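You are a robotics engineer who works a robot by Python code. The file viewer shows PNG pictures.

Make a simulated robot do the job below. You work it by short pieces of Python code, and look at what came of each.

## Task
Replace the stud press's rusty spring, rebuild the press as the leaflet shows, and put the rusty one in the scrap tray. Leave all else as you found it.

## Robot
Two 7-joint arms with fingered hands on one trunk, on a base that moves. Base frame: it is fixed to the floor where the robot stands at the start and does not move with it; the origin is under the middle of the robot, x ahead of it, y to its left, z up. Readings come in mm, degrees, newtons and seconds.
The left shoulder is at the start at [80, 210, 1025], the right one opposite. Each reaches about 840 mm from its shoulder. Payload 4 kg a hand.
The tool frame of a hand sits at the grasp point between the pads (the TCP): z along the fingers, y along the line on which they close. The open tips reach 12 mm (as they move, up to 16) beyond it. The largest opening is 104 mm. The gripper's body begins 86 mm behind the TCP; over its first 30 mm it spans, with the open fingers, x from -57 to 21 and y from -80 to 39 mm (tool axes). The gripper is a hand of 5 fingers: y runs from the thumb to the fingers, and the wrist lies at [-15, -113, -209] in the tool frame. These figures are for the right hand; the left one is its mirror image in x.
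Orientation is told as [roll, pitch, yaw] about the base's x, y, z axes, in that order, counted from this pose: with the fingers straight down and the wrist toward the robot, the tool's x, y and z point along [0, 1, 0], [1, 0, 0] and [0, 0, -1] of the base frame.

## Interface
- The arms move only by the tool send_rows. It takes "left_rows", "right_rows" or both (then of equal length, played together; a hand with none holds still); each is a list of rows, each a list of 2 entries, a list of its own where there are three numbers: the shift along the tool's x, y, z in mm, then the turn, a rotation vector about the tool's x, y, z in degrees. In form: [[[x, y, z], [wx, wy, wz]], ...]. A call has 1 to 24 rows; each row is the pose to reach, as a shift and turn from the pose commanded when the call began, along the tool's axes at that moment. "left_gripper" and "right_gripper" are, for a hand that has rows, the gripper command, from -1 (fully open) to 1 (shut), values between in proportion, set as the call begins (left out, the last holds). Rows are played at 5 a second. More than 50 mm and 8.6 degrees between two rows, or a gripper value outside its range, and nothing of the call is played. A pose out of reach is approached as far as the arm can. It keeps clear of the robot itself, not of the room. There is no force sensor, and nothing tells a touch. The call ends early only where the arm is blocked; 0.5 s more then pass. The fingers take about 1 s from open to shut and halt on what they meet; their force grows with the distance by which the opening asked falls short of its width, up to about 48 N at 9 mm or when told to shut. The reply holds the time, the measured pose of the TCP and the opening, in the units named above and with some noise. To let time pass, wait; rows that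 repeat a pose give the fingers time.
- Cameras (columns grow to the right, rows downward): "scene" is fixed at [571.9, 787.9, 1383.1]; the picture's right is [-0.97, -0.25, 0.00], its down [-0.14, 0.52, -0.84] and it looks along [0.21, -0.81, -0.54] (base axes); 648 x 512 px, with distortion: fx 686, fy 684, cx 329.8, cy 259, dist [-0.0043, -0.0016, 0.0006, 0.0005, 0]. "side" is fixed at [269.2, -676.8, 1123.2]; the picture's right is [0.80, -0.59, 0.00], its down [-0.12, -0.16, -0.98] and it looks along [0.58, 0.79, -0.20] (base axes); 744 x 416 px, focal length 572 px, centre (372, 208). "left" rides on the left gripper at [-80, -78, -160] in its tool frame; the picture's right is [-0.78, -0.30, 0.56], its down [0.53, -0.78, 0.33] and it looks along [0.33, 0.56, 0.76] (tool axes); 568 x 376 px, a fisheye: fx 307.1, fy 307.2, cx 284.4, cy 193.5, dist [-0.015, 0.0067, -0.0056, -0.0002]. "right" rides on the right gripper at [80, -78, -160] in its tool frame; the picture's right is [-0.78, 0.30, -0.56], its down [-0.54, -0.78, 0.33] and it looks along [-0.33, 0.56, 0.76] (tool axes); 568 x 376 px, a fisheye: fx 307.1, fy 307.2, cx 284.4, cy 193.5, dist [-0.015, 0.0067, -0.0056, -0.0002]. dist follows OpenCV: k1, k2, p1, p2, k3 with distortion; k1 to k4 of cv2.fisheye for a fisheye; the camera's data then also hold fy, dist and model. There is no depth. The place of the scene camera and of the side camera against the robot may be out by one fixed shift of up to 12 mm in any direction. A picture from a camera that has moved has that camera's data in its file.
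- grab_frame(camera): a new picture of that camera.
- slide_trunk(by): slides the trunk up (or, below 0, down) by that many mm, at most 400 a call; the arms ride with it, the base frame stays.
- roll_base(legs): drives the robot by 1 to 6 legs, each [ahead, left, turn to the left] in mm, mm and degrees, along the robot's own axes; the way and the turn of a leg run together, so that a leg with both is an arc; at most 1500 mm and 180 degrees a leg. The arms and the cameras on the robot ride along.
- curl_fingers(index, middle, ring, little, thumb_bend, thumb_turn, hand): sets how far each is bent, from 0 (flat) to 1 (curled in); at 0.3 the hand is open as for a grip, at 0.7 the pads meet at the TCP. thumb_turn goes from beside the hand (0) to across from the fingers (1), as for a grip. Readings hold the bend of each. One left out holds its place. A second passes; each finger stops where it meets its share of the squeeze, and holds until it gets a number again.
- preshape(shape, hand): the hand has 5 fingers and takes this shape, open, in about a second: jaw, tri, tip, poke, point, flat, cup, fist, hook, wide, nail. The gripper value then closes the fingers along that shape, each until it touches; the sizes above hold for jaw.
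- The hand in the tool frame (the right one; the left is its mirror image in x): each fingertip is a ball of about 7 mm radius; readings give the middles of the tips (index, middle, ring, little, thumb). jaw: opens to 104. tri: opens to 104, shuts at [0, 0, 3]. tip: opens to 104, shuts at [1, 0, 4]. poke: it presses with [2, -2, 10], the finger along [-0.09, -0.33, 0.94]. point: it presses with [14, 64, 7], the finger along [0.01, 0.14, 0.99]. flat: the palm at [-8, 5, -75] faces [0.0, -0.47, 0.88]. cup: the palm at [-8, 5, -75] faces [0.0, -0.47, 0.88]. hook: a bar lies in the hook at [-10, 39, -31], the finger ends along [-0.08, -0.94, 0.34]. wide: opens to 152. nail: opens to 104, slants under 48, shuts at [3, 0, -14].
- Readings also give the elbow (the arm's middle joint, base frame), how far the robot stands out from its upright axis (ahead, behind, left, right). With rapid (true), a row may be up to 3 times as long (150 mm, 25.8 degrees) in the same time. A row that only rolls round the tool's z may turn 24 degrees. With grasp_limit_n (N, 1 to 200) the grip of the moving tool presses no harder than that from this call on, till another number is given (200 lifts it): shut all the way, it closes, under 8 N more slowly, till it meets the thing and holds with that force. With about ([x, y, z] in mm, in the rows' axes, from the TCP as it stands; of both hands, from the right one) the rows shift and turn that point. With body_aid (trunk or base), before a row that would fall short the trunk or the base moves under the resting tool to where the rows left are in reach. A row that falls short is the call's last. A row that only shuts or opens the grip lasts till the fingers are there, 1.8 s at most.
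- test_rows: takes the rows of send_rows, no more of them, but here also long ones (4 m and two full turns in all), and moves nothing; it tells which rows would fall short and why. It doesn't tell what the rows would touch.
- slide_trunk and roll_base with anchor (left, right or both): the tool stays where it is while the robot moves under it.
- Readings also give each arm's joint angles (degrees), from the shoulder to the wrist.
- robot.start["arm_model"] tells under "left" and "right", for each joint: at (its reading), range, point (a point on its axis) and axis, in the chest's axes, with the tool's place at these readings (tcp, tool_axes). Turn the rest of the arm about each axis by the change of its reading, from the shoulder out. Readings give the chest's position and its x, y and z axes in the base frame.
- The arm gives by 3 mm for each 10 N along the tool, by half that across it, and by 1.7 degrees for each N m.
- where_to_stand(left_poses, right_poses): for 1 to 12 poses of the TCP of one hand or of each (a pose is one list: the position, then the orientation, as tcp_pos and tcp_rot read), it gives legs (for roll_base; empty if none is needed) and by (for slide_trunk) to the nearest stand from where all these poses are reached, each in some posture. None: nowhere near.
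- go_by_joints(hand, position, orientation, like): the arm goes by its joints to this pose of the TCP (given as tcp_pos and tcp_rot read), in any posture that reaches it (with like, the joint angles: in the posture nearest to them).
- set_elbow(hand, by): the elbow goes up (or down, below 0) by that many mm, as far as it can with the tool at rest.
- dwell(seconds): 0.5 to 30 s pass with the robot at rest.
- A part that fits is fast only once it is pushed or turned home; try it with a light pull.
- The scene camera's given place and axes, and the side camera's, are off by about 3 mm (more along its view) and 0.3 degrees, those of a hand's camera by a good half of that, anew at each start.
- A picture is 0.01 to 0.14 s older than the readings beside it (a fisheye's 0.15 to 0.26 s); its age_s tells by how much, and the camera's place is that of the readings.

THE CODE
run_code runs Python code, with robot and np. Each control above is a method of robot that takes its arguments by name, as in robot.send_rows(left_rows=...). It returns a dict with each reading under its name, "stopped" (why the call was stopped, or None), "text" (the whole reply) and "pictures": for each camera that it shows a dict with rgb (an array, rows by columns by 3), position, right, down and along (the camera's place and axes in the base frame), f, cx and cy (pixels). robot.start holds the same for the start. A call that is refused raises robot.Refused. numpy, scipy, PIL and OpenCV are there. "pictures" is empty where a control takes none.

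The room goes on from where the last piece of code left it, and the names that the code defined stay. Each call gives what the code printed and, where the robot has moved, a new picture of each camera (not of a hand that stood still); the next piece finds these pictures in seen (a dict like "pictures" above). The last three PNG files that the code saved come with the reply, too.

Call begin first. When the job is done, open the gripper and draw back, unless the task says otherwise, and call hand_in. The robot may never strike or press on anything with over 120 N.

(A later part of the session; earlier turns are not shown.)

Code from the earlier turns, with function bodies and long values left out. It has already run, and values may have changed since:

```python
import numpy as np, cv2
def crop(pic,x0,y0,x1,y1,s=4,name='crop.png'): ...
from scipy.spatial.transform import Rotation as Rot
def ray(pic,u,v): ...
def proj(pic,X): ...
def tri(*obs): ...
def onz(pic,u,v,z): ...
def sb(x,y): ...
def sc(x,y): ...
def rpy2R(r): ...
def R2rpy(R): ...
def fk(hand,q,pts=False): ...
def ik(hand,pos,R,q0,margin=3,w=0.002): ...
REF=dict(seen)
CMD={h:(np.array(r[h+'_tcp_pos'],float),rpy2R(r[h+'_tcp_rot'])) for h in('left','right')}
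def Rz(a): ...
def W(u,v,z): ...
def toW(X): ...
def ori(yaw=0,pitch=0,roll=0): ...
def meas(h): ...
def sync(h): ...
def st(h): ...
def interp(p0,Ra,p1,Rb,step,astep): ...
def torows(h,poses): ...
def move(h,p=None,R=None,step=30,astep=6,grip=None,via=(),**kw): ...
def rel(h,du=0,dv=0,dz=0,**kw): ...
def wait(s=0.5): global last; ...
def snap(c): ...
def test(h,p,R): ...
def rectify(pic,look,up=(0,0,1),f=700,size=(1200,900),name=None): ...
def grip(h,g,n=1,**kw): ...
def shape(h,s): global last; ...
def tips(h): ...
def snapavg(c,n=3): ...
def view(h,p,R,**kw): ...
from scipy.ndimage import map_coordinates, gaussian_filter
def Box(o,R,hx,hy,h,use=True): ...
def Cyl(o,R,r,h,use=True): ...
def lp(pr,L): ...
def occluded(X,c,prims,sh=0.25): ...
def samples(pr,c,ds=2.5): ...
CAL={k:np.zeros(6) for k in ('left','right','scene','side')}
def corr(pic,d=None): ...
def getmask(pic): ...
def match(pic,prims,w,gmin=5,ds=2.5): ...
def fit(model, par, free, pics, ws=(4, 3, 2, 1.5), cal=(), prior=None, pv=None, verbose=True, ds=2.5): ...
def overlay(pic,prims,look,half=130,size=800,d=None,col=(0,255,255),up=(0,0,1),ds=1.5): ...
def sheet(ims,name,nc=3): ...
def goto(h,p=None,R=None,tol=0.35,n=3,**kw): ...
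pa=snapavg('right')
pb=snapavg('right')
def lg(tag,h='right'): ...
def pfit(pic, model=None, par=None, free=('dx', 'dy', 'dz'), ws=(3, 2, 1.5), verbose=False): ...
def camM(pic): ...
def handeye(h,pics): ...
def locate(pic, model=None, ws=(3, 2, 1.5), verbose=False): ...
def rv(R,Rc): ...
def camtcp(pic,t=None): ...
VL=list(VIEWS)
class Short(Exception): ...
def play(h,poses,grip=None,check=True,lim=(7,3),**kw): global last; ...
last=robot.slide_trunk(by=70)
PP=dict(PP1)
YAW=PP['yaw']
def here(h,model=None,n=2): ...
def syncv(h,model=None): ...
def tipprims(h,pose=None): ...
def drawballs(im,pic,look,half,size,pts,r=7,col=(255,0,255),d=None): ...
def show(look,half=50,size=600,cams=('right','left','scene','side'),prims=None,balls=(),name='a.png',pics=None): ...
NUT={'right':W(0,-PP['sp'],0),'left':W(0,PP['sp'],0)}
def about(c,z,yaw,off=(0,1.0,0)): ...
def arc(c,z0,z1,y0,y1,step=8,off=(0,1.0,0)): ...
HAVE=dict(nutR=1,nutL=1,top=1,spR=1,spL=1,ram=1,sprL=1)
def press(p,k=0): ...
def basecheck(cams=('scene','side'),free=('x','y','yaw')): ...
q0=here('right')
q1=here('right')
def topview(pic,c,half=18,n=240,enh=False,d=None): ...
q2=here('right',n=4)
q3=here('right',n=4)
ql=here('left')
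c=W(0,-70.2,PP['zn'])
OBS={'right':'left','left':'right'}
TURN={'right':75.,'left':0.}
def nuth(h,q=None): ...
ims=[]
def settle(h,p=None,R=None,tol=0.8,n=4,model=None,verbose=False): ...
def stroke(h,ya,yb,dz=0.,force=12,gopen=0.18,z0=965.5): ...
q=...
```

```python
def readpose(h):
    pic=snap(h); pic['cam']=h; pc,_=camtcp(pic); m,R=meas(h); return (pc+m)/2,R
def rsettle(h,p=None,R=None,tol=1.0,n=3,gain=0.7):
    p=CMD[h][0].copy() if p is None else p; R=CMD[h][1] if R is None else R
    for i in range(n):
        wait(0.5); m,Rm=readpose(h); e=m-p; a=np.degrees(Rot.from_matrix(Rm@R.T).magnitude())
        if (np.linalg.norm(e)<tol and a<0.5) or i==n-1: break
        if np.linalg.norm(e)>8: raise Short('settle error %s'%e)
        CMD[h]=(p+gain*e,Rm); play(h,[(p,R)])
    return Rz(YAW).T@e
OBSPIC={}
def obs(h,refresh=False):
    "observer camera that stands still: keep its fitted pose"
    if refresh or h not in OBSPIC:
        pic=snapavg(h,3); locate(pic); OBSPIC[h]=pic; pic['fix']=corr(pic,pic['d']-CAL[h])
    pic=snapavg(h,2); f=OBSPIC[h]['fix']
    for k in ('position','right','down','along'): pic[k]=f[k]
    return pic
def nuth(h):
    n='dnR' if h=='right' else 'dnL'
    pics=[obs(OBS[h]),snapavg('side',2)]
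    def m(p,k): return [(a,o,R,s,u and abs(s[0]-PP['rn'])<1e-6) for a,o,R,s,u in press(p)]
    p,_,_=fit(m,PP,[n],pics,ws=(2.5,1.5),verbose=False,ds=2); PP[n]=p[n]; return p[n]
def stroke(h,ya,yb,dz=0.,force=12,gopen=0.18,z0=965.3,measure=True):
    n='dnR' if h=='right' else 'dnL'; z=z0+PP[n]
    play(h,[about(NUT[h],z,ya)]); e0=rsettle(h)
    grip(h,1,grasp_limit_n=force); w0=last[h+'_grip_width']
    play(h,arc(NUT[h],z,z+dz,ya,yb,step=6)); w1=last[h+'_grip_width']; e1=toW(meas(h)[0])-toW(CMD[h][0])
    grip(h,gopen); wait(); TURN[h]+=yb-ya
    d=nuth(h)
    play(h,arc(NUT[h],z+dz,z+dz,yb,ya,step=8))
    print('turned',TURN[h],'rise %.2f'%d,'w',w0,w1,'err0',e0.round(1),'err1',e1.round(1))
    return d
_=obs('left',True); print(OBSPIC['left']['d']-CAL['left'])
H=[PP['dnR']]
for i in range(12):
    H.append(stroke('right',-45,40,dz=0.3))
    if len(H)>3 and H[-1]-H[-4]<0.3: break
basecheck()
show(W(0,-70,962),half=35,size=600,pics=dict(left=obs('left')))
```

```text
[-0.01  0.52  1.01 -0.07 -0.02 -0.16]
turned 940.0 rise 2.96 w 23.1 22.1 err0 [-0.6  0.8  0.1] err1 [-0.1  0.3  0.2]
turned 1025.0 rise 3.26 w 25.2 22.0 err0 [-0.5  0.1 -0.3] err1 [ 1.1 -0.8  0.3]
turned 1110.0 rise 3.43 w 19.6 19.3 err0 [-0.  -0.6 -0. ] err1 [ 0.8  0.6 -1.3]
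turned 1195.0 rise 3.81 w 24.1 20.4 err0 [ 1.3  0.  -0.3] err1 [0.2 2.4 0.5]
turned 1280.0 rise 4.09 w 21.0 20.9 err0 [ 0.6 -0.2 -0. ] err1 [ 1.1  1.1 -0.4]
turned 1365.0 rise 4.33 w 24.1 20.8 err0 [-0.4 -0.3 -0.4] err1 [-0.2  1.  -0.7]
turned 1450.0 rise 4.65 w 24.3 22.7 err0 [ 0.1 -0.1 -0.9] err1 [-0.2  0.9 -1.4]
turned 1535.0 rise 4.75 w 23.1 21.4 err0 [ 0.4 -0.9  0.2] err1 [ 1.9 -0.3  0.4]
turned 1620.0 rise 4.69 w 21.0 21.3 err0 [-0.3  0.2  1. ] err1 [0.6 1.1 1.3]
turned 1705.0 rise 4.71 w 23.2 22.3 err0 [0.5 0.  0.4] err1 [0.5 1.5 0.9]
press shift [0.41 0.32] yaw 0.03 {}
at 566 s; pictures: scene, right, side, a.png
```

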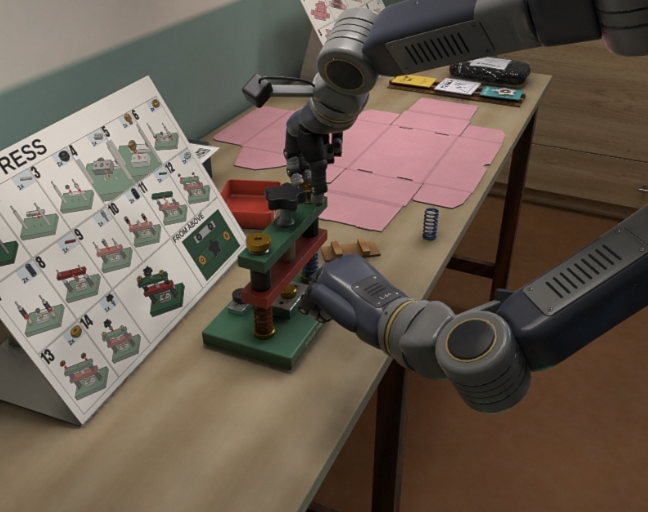

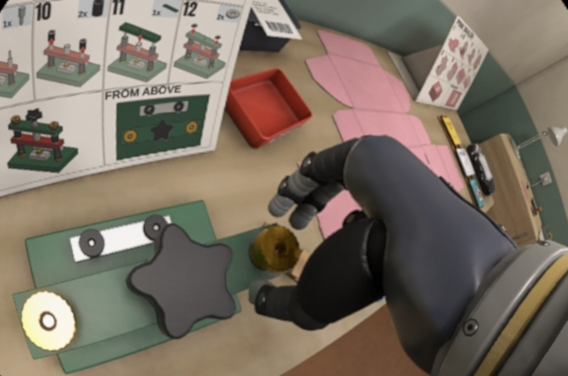

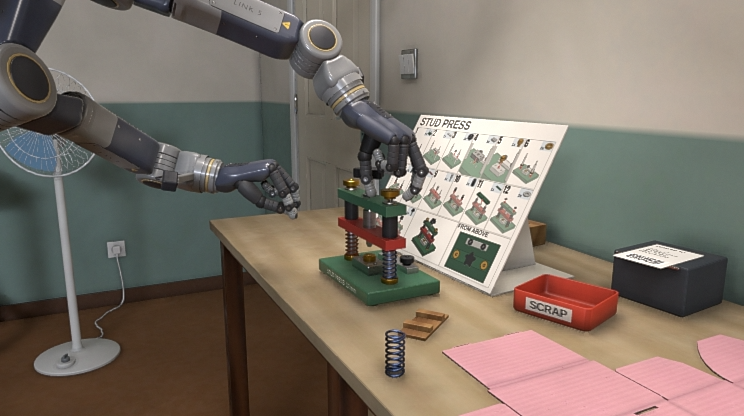

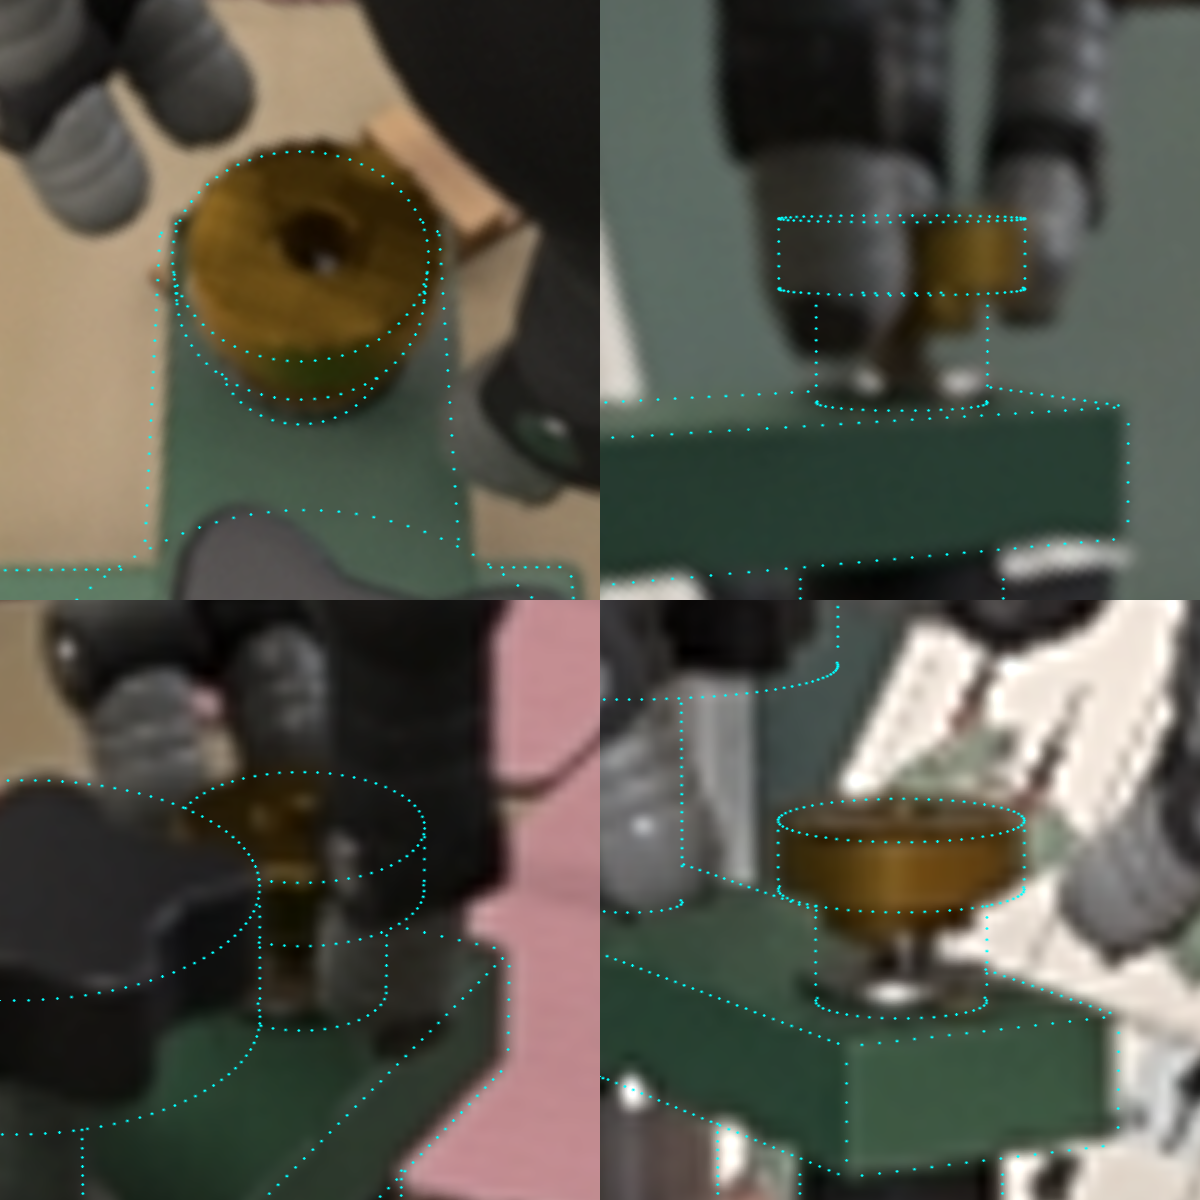

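```python
z=965.3+4.7
play('right',arc(NUT['right'],z,z,-45,20)); print(rsettle('right'))
grip('right',1,grasp_limit_n=8); wait(); tips('right')
qa=here('right'); d0=nuth('right')
rel('right',dz=3,step=1.5); wait(); PP['dnR']+=2; d1=nuth('right'); print(d0,d1); st('right'); basecheck()
show(W(0,-70,965),half=35,size=600,pics=dict(left=obs('left')))
```

```text
[0.04 0.25 0.48]
tri 24.1 [0.6, 0.61, 1.0, 1.0, 0.61, 1.0] [[8.8, 20.1, 3.8], [-8.6, 18.9, 3.2], [-24.9, -6.4, -63.0], [-36.2, -6.4, -69.0], [0.0, -19.5, 2.5]]
4.994134257892261 7.37375198066177
right t 577.2 W [ -0.9 -70.4 973.2] rpy [-0.1  0.1 20. ] err [-0.   0.1  0.2] [-0.1  0.1 -0. ] grip 24.8 q [-65  72 108  95 -33 -57 -71] stopped None
press shift [0.39 0.28] yaw 0.04 {}
at 580 s; pictures: scene, right, side, a.png
```

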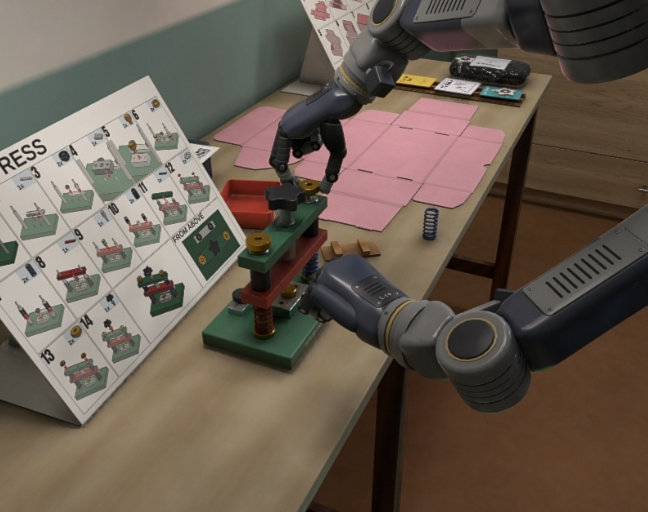

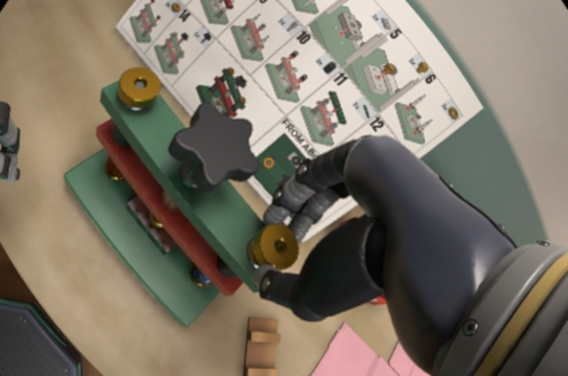

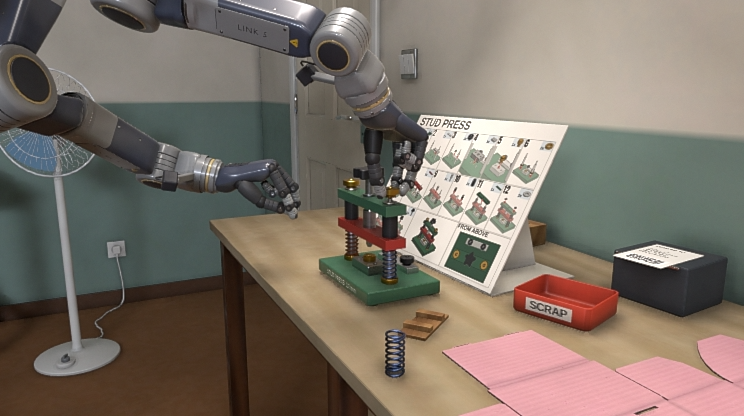

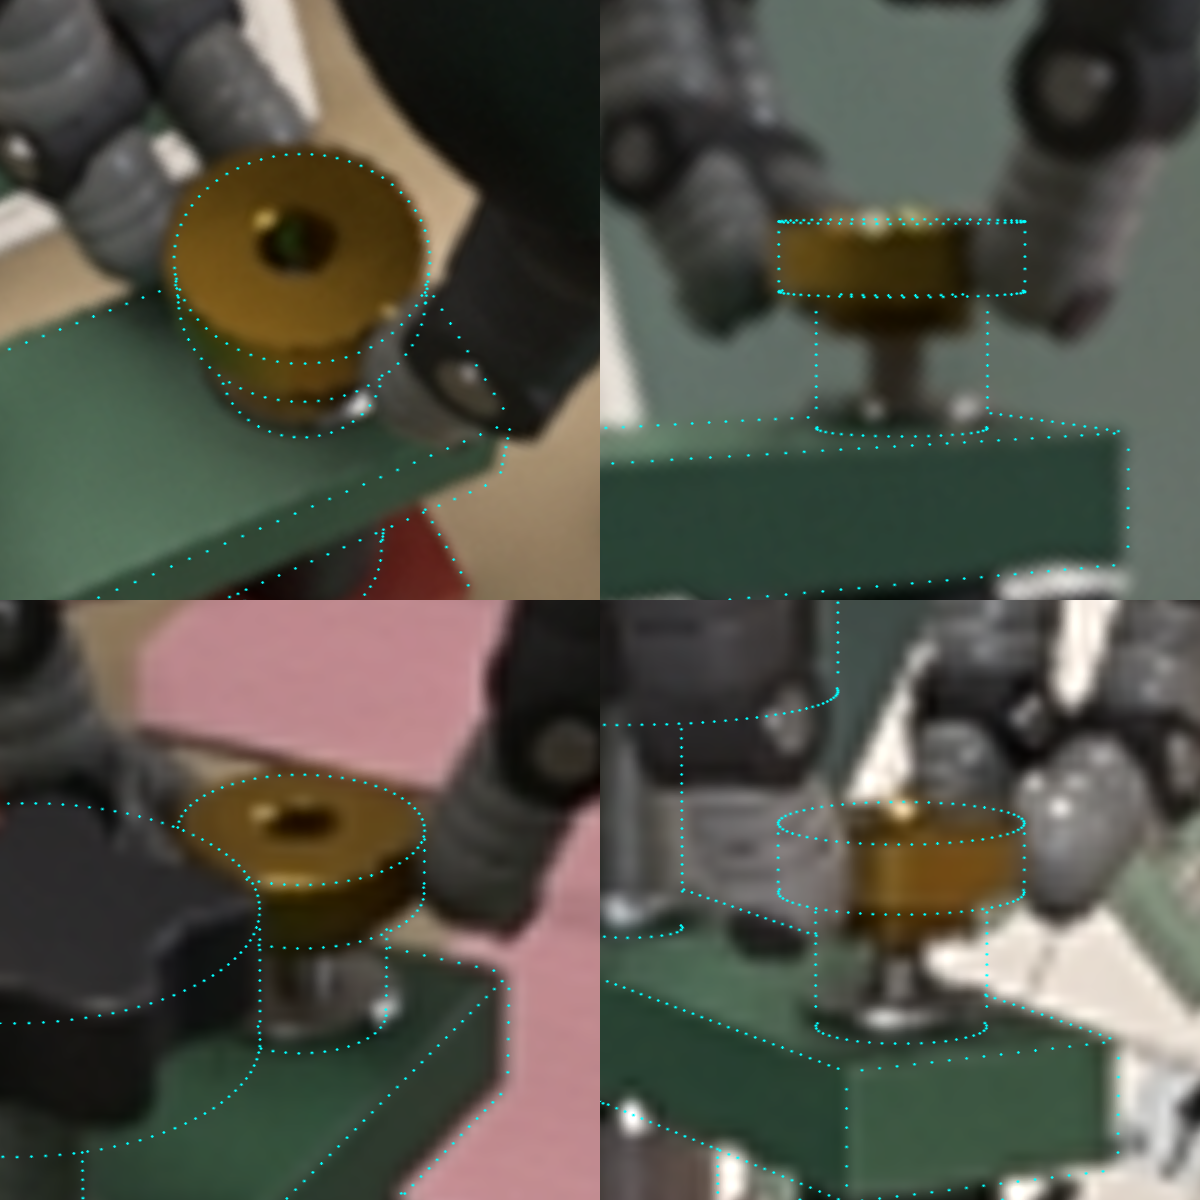

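```python
rel('right',dz=10,step=2); rel('right',dz=12,step=4); wait(); tips('right'); st('right')
HAVE['nutR']=0
qr=here('right',n=4); ql=obs('left')
show(W(0,-70,968),half=35,size=700,pics=dict(left=ql,right=qr),prims=[])
STUDPICS=[qr,ql,snapavg('scene',4),snapavg('side',4)]
```

```text
tri 24.2 [0.61, 0.62, 1.0, 1.0, 0.61, 1.0] [[7.3, 19.6, 4.1], [-9.1, 17.9, 2.4], [-24.9, -4.4, -66.2], [-37.4, -5.6, -71.1], [-0.3, -19.7, 3.8]]
right t 585.2 W [ -1.  -69.7 995.4] rpy [-0.1  0.1 20. ] err [-0.   0.8  0.4] [-0.1  0.1 -0. ] grip 24.2 q [-65  74 106  97 -36 -59 -70] stopped None
at 589 s; pictures: scene, right, side, a.png
```

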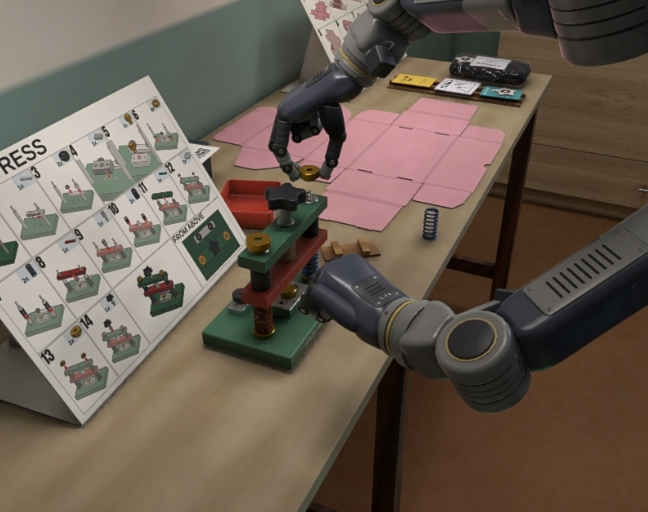

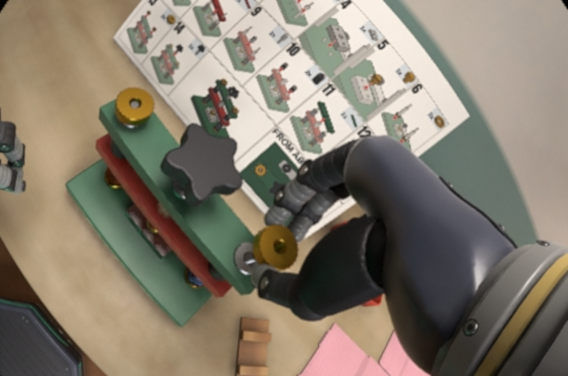

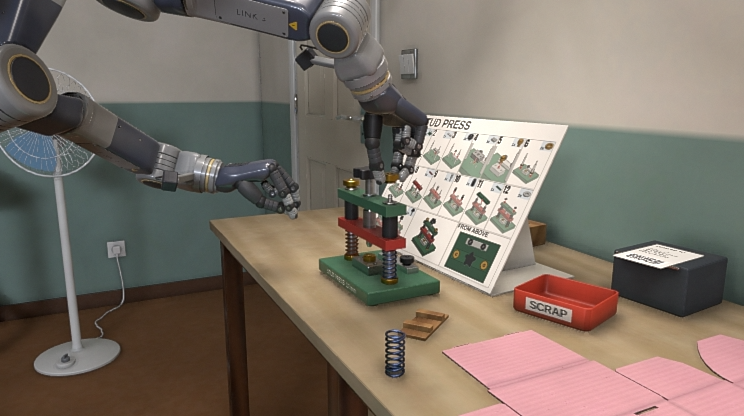

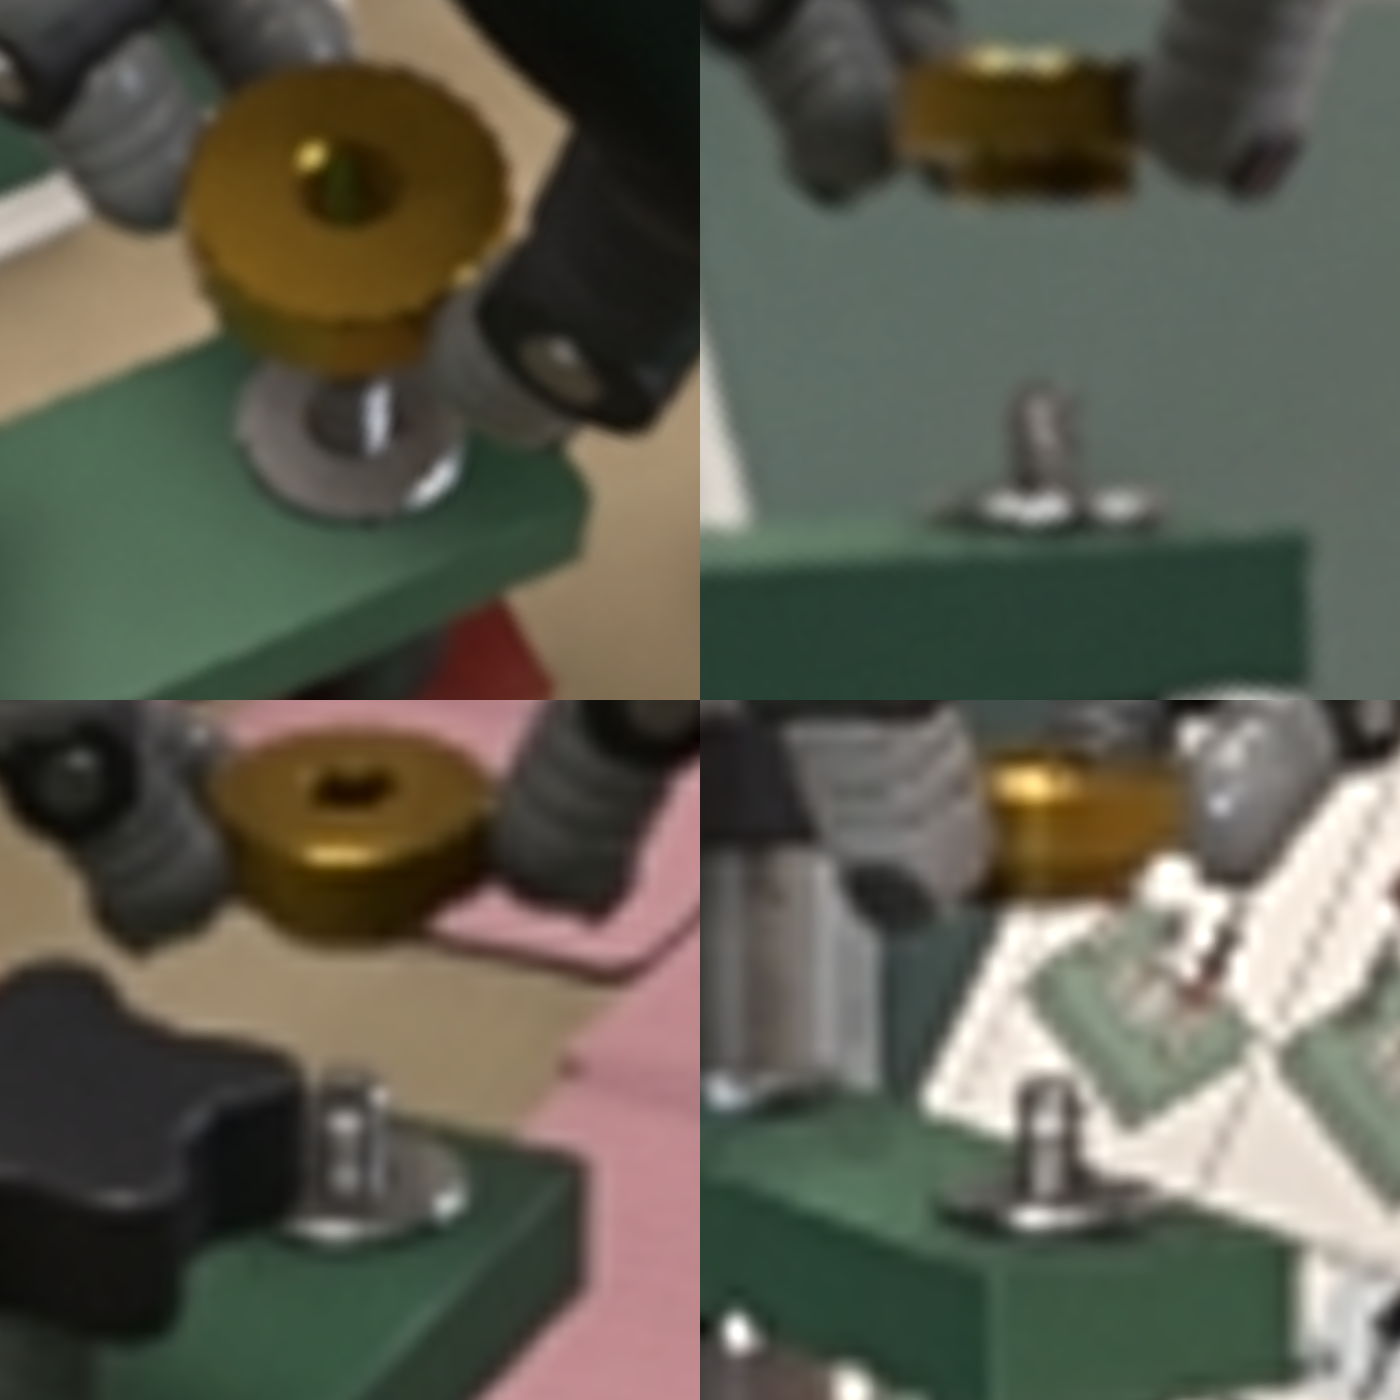

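```python
RP=dict(u=0.,v=-198.,a=37.,z=799.,l=45.,w=21.,t=3.,cs=22.,cw=5.,ch=7.,su=-110.,sv=-290.,sr=10.5,sh=52.)
def rest(p,k=0):
    R=Rz(YAW+p['a']); o=W(p['u'],p['v'],p['z'])
    return [Box(o,R,p['l'],p['w'],p['t'])]+[Box(o+R@np.array([s*p['cs'],0,p['t']]),R,p['cw'],p['w'],p['ch']) for s in(1,-1)]+[Cyl(W(p['su'],p['sv'],p['z']),R,p['sr'],p['sh'])]
pics=[pa,pb,REF['scene'],REF['side'],ql,VL[2]]
for q in pics[:4]:
    pass
print(toW(onz(corr(REF['scene']),380,253,802)),toW(onz(corr(REF['scene']),325,260,802)),toW(onz(corr(REF['scene']),320,246.5,802)),toW(onz(corr(REF['scene']),374,241,802)))
print(toW(tri((corr(REF['scene']),431.5,210.9),(corr(REF['side']),394.7,333.2))[0]),toW(tri((corr(REF['scene']),429.1,236.5),(corr(REF['side']),394.3,372.5))[0]))
sheet([overlay(q,rest(RP),W(-40,-225,810),half=110,size=600) for q in pics],'a.png')
```

```text
[ -57.62 -206.69  802.  ] [  13.92 -152.52  802.  ] [  37.68 -186.    802.  ] [ -35.86 -237.25  802.  ]
[-113.31 -289.96  849.1 ] [-113.26 -290.26  800.4 ]
at 589 s; pictures: a.png
```

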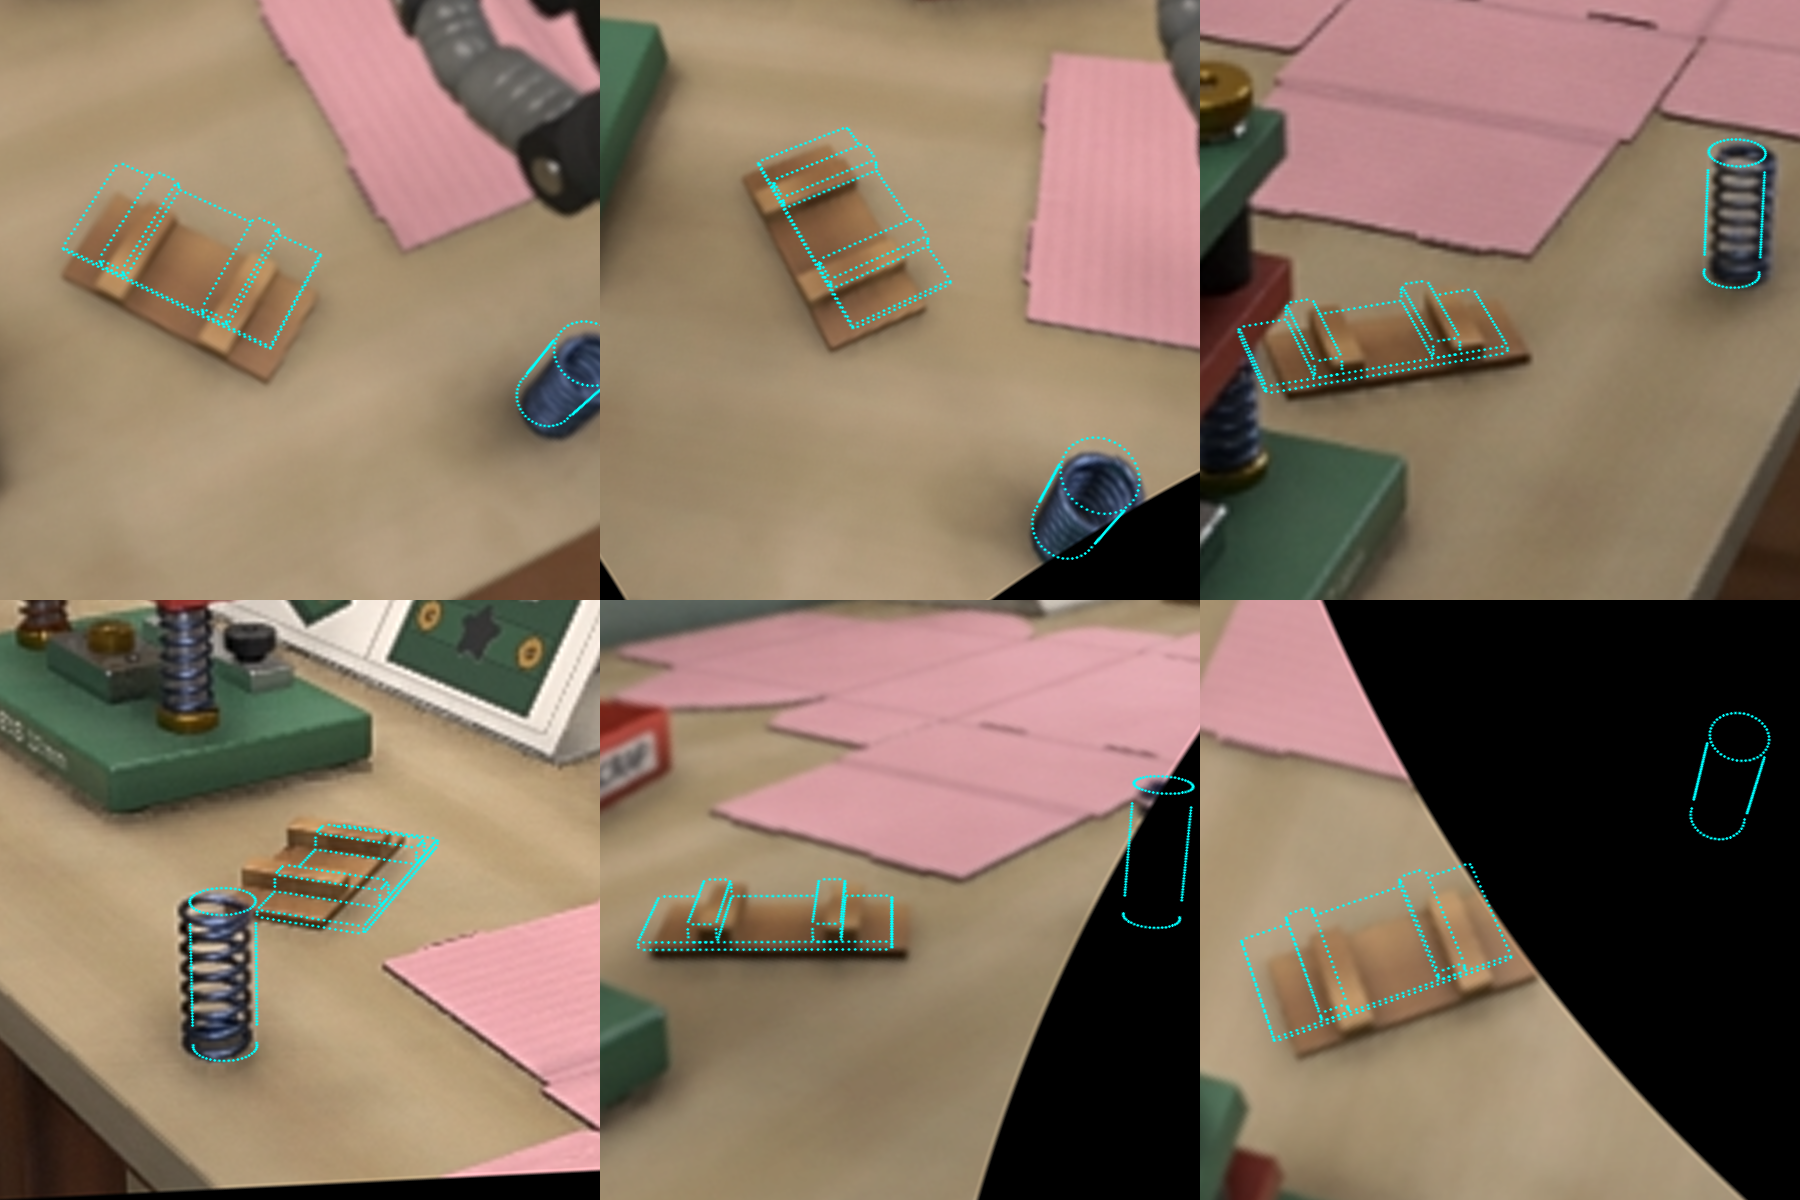

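```python
RP.update(u=-10.5,v=-195.5,a=37,w=20.,su=-113.3,sv=-290.1,sr=11.3,sh=52.,z=798.5,ch=6.)
RP1,_,_=fit(rest,RP,list(RP),pics[:5],ws=(4,3,2,1.5),pv=(0.7,0.12),prior=dict(t=1,cw=1,ch=2,sr=1,sh=2,l=2,w=2,cs=2))
sheet([overlay(q,rest(RP1),W(-40,-225,810),half=110,size=600) for q in pics],'a.png')
```

```text
rms [(269, 0.32), (227, 0.3), (268, 0.18), (250, 0.18), (195, 0.19)]
{'u': -12.01, 'v': -192.39, 'a': 35.95, 'z': 800.08, 'l': 45.05, 'w': 19.67, 't': 4.13, 'cs': 22.03, 'cw': 5.7, 'ch': 7.75, 'su': -113.67, 'sv': -290.14, 'sr': 11.29, 'sh': 48.55}
[[ 0.33 -0.15  0.31  0.04  0.07 -0.02]
 [-0.25 -0.11 -0.1   0.01 -0.02  0.02]
 [ 0.06 -0.02  0.03 -0.    0.03  0.01]
 [-0.11  0.04 -0.05 -0.03 -0.02  0.02]
 [-0.07  0.   -0.13  0.   -0.01 -0.01]]
at 589 s; pictures: a.png
```

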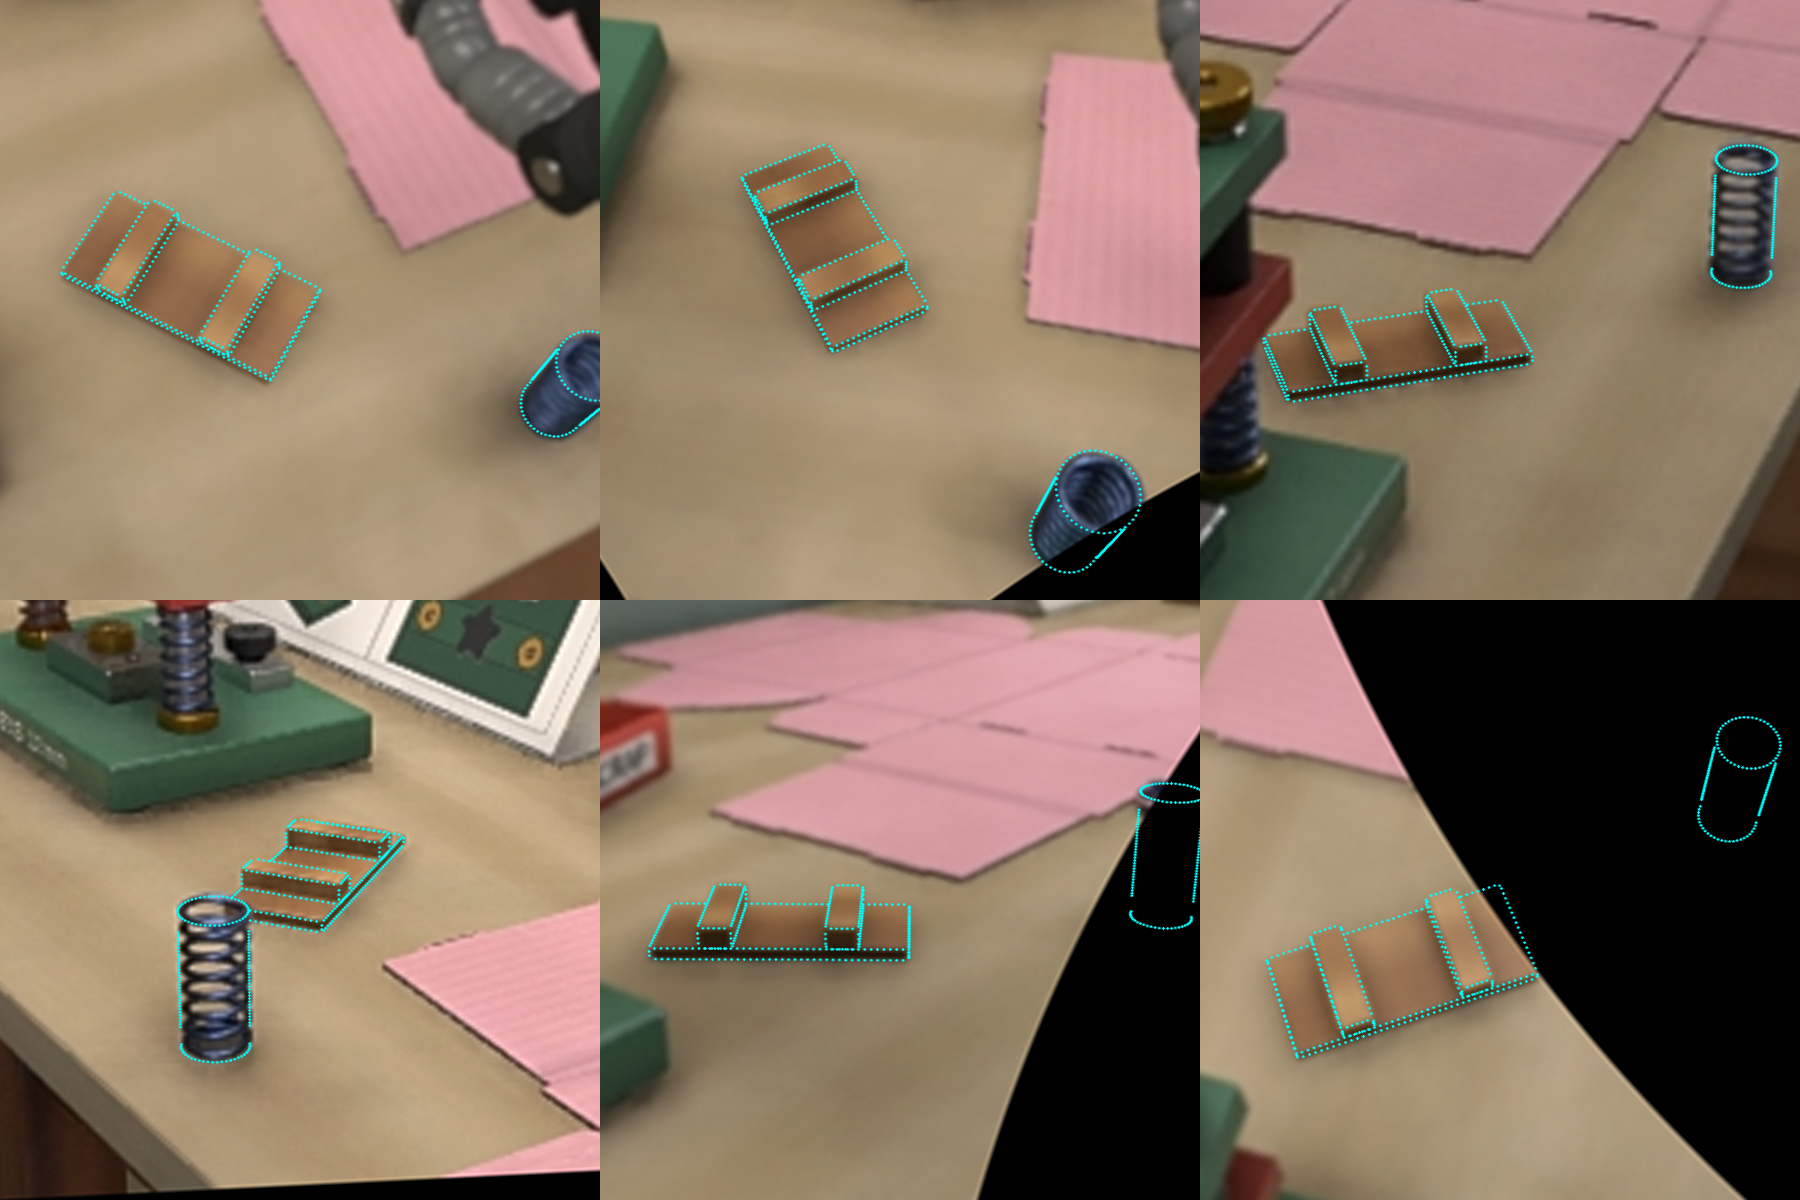

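```python
RP=RP1; ZT=800.
def tilt(p): return Rz(YAW)@Rot.from_rotvec(np.radians([p.get('ru',0),p.get('rv',0),p.get('rz',0)])).as_matrix()
def nutm(p,k=0):
    R=tilt(p); top=W(p['u'],p['v'],p['z'])
    return [Cyl(top-R[:,2]*p['hn'],R,p['rn'],p['hn']),Cyl(top-R[:,2]*p['ht'],R,p['rh'],p['ht']-p['hn']),('h',top-R[:,2],R,np.array([p['ri'],p['ri'],1.]),True)]
def studm(p,k=0):
    R=Rz(YAW)
    return [Cyl(W(p['wu'],p['wv'],PP['zt']),R,p['rw'],p['hw']),Cyl(W(p['su'],p['sv'],PP['zt']+p['hw']),R,p['rs'],p['hs'])]
NP=dict(u=-0.3,v=-69.8,z=996.5,ru=0.,rv=0.,hn=9.,rn=14.3,ht=14.5,rh=9.,ri=4.5,wu=0.,wv=-70.,su=0.,sv=-70.,rw=11.2,hw=2.3,rs=3.3,hs=11.)
for q in STUDPICS: q['polys']=[]
NP1,_,_=fit(lambda p,k:nutm(p)+studm(p),NP,list(NP),STUDPICS,ws=(2.5,2,1.5),prior=dict(hn=1,rn=.5,ht=1,rh=1,ri=1,rw=1,hw=.5,rs=.5,hs=1,ru=3,rv=3),ds=1.5)
sheet([overlay(q,nutm(NP1)+studm(NP1),W(0,-70,972),half=35,size=600) for q in STUDPICS],'b.png',2)
p,R=qr['tcp']; print('nut top in tool',R.T@(W(NP1['u'],NP1['v'],NP1['z'])-p))
NUTPOS={'right':W(-100,-140,ZT)}
move('right',about(NUTPOS['right'],995,0)[0],ori(0),step=20)
move('right',about(NUTPOS['right'],825,0)[0],step=25); print(rsettle('right')); st('right'); tips('right'); print(last['right_elbow'])
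show(W(-100,-140,815),half=35,size=600,prims=[],cams=('right','side','scene'))
```

```text
rms [(198, 0.47), (259, 0.38), (224, 0.27), (237, 0.5)]
{'u': -0.04, 'v': -69.44, 'z': 996.57, 'ru': -2.53, 'rv': -0.35, 'hn': 9.14, 'rn': 14.13, 'ht': 13.22, 'rh': 8.37, 'ri': 4.08, 'wu': 1.09, 'wv': -71.21, 'su': 0.38, 'sv': -69.9, 'rw': 12.05, 'hw': 2.14, 'rs': 4.22, 'hs': 10.42}
nut top in tool [-0.38  1.04 -1.74]
[1.74 0.36 0.98]
right t 598.5 W [-100.2 -139.3  825.9] rpy [ 0.   0.  -0.1] err [0.8 0.7 0.9] [ 0.   0.  -0.1] grip 23.8 q [-72  57 136  93   1 -38 -83] stopped None
tri 23.8 [0.61, 0.61, 1.0, 1.0, 0.61, 1.0] [[10.0, 19.3, 3.6], [-9.1, 18.7, 5.2], [-24.9, -4.4, -66.2], [-37.4, -5.6, -71.1], [0.2, -19.3, 3.1]]
[454.2, 171.7, 1196.0]
at 599 s; pictures: scene, right, side, b.png, a.png
```

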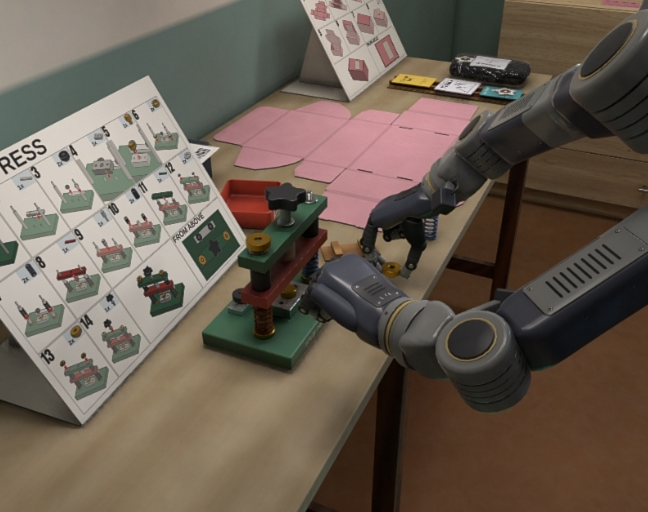

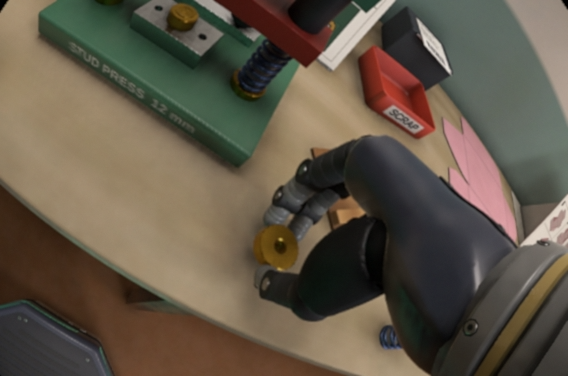

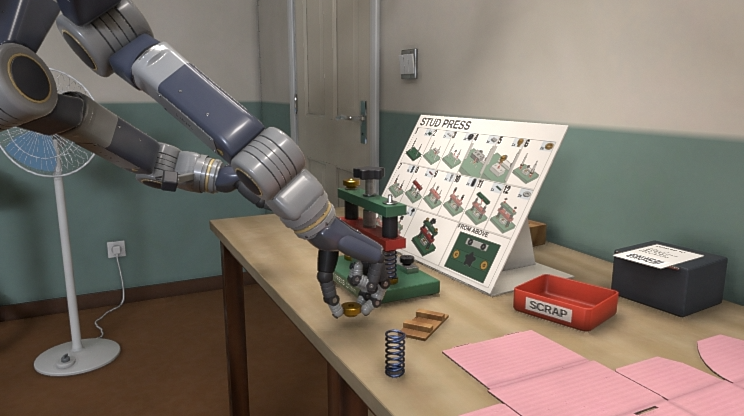

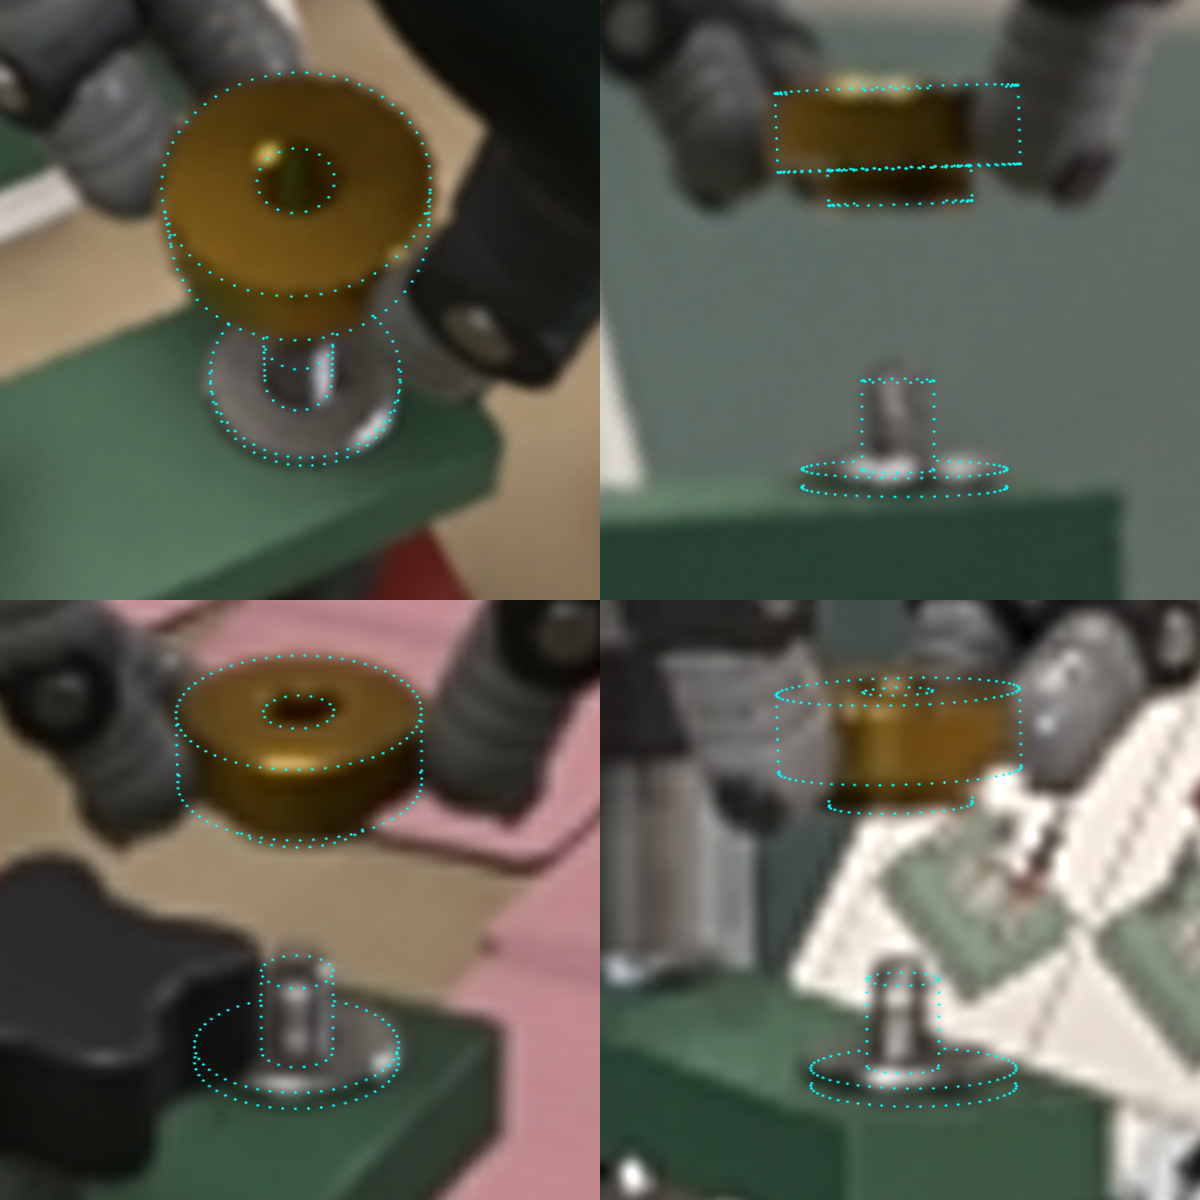

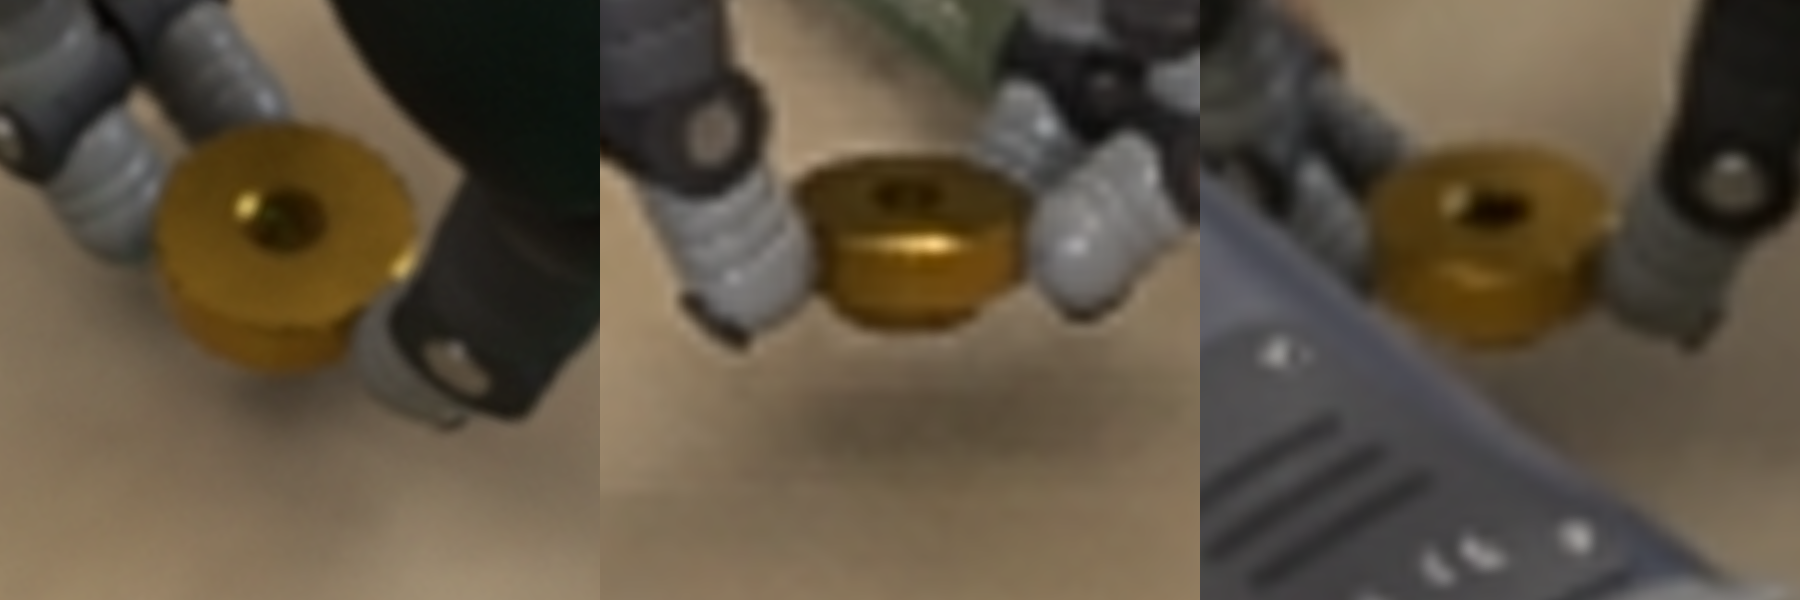

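```python
move('right',about(NUTPOS['right'],812.3,0)[0],step=3); wait(); st('right'); tips('right')
grip('right',0.2); wait(); rel('right',dz=30,step=10); rel('right',dz=30); wait()
def tabnut(p,k=0):
    return nutm(dict(NP1,u=p['u'],v=p['v'],z=p['z'],ru=0,rv=0,ht=14.))
def findnut(c,cams,z=814.):
    pics=[snapavg(k,2) for k in cams]; w=toW(c)
    p,_,_=fit(tabnut,dict(u=w[0],v=w[1],z=z),['u','v','z'],pics,ws=(4,2.5,1.5),ds=1.5)
    sheet([overlay(q,tabnut(p),W(p['u'],p['v'],z),half=35,size=500) for q in pics],'a.png'); return p
print(findnut(NUTPOS['right'],('right','side','scene')))
```

```text
right t 603.4 W [ -99.4 -140.3  812.7] rpy [ 0.   0.  -0.1] err [ 1.6 -0.3  0.4] [ 0.   0.  -0.1] grip 23.8 q [-72  55 136  90   3 -37 -83] stopped None
tri 23.8 [0.61, 0.61, 1.0, 1.0, 0.61, 1.0] [[10.0, 19.3, 3.6], [-9.1, 18.7, 5.2], [-24.9, -4.4, -66.2], [-37.4, -5.6, -71.1], [0.2, -19.3, 3.1]]
rms [(119, 0.32), (137, 0.38), (107, 0.29)]
{'u': -99.75, 'v': -139.98, 'z': 813.86}
{'u': np.float64(-99.74632075092387), 'v': np.float64(-139.98205170860695), 'z': np.float64(813.8606733432565)}
at 609 s; pictures: scene, right, side, a.png
```

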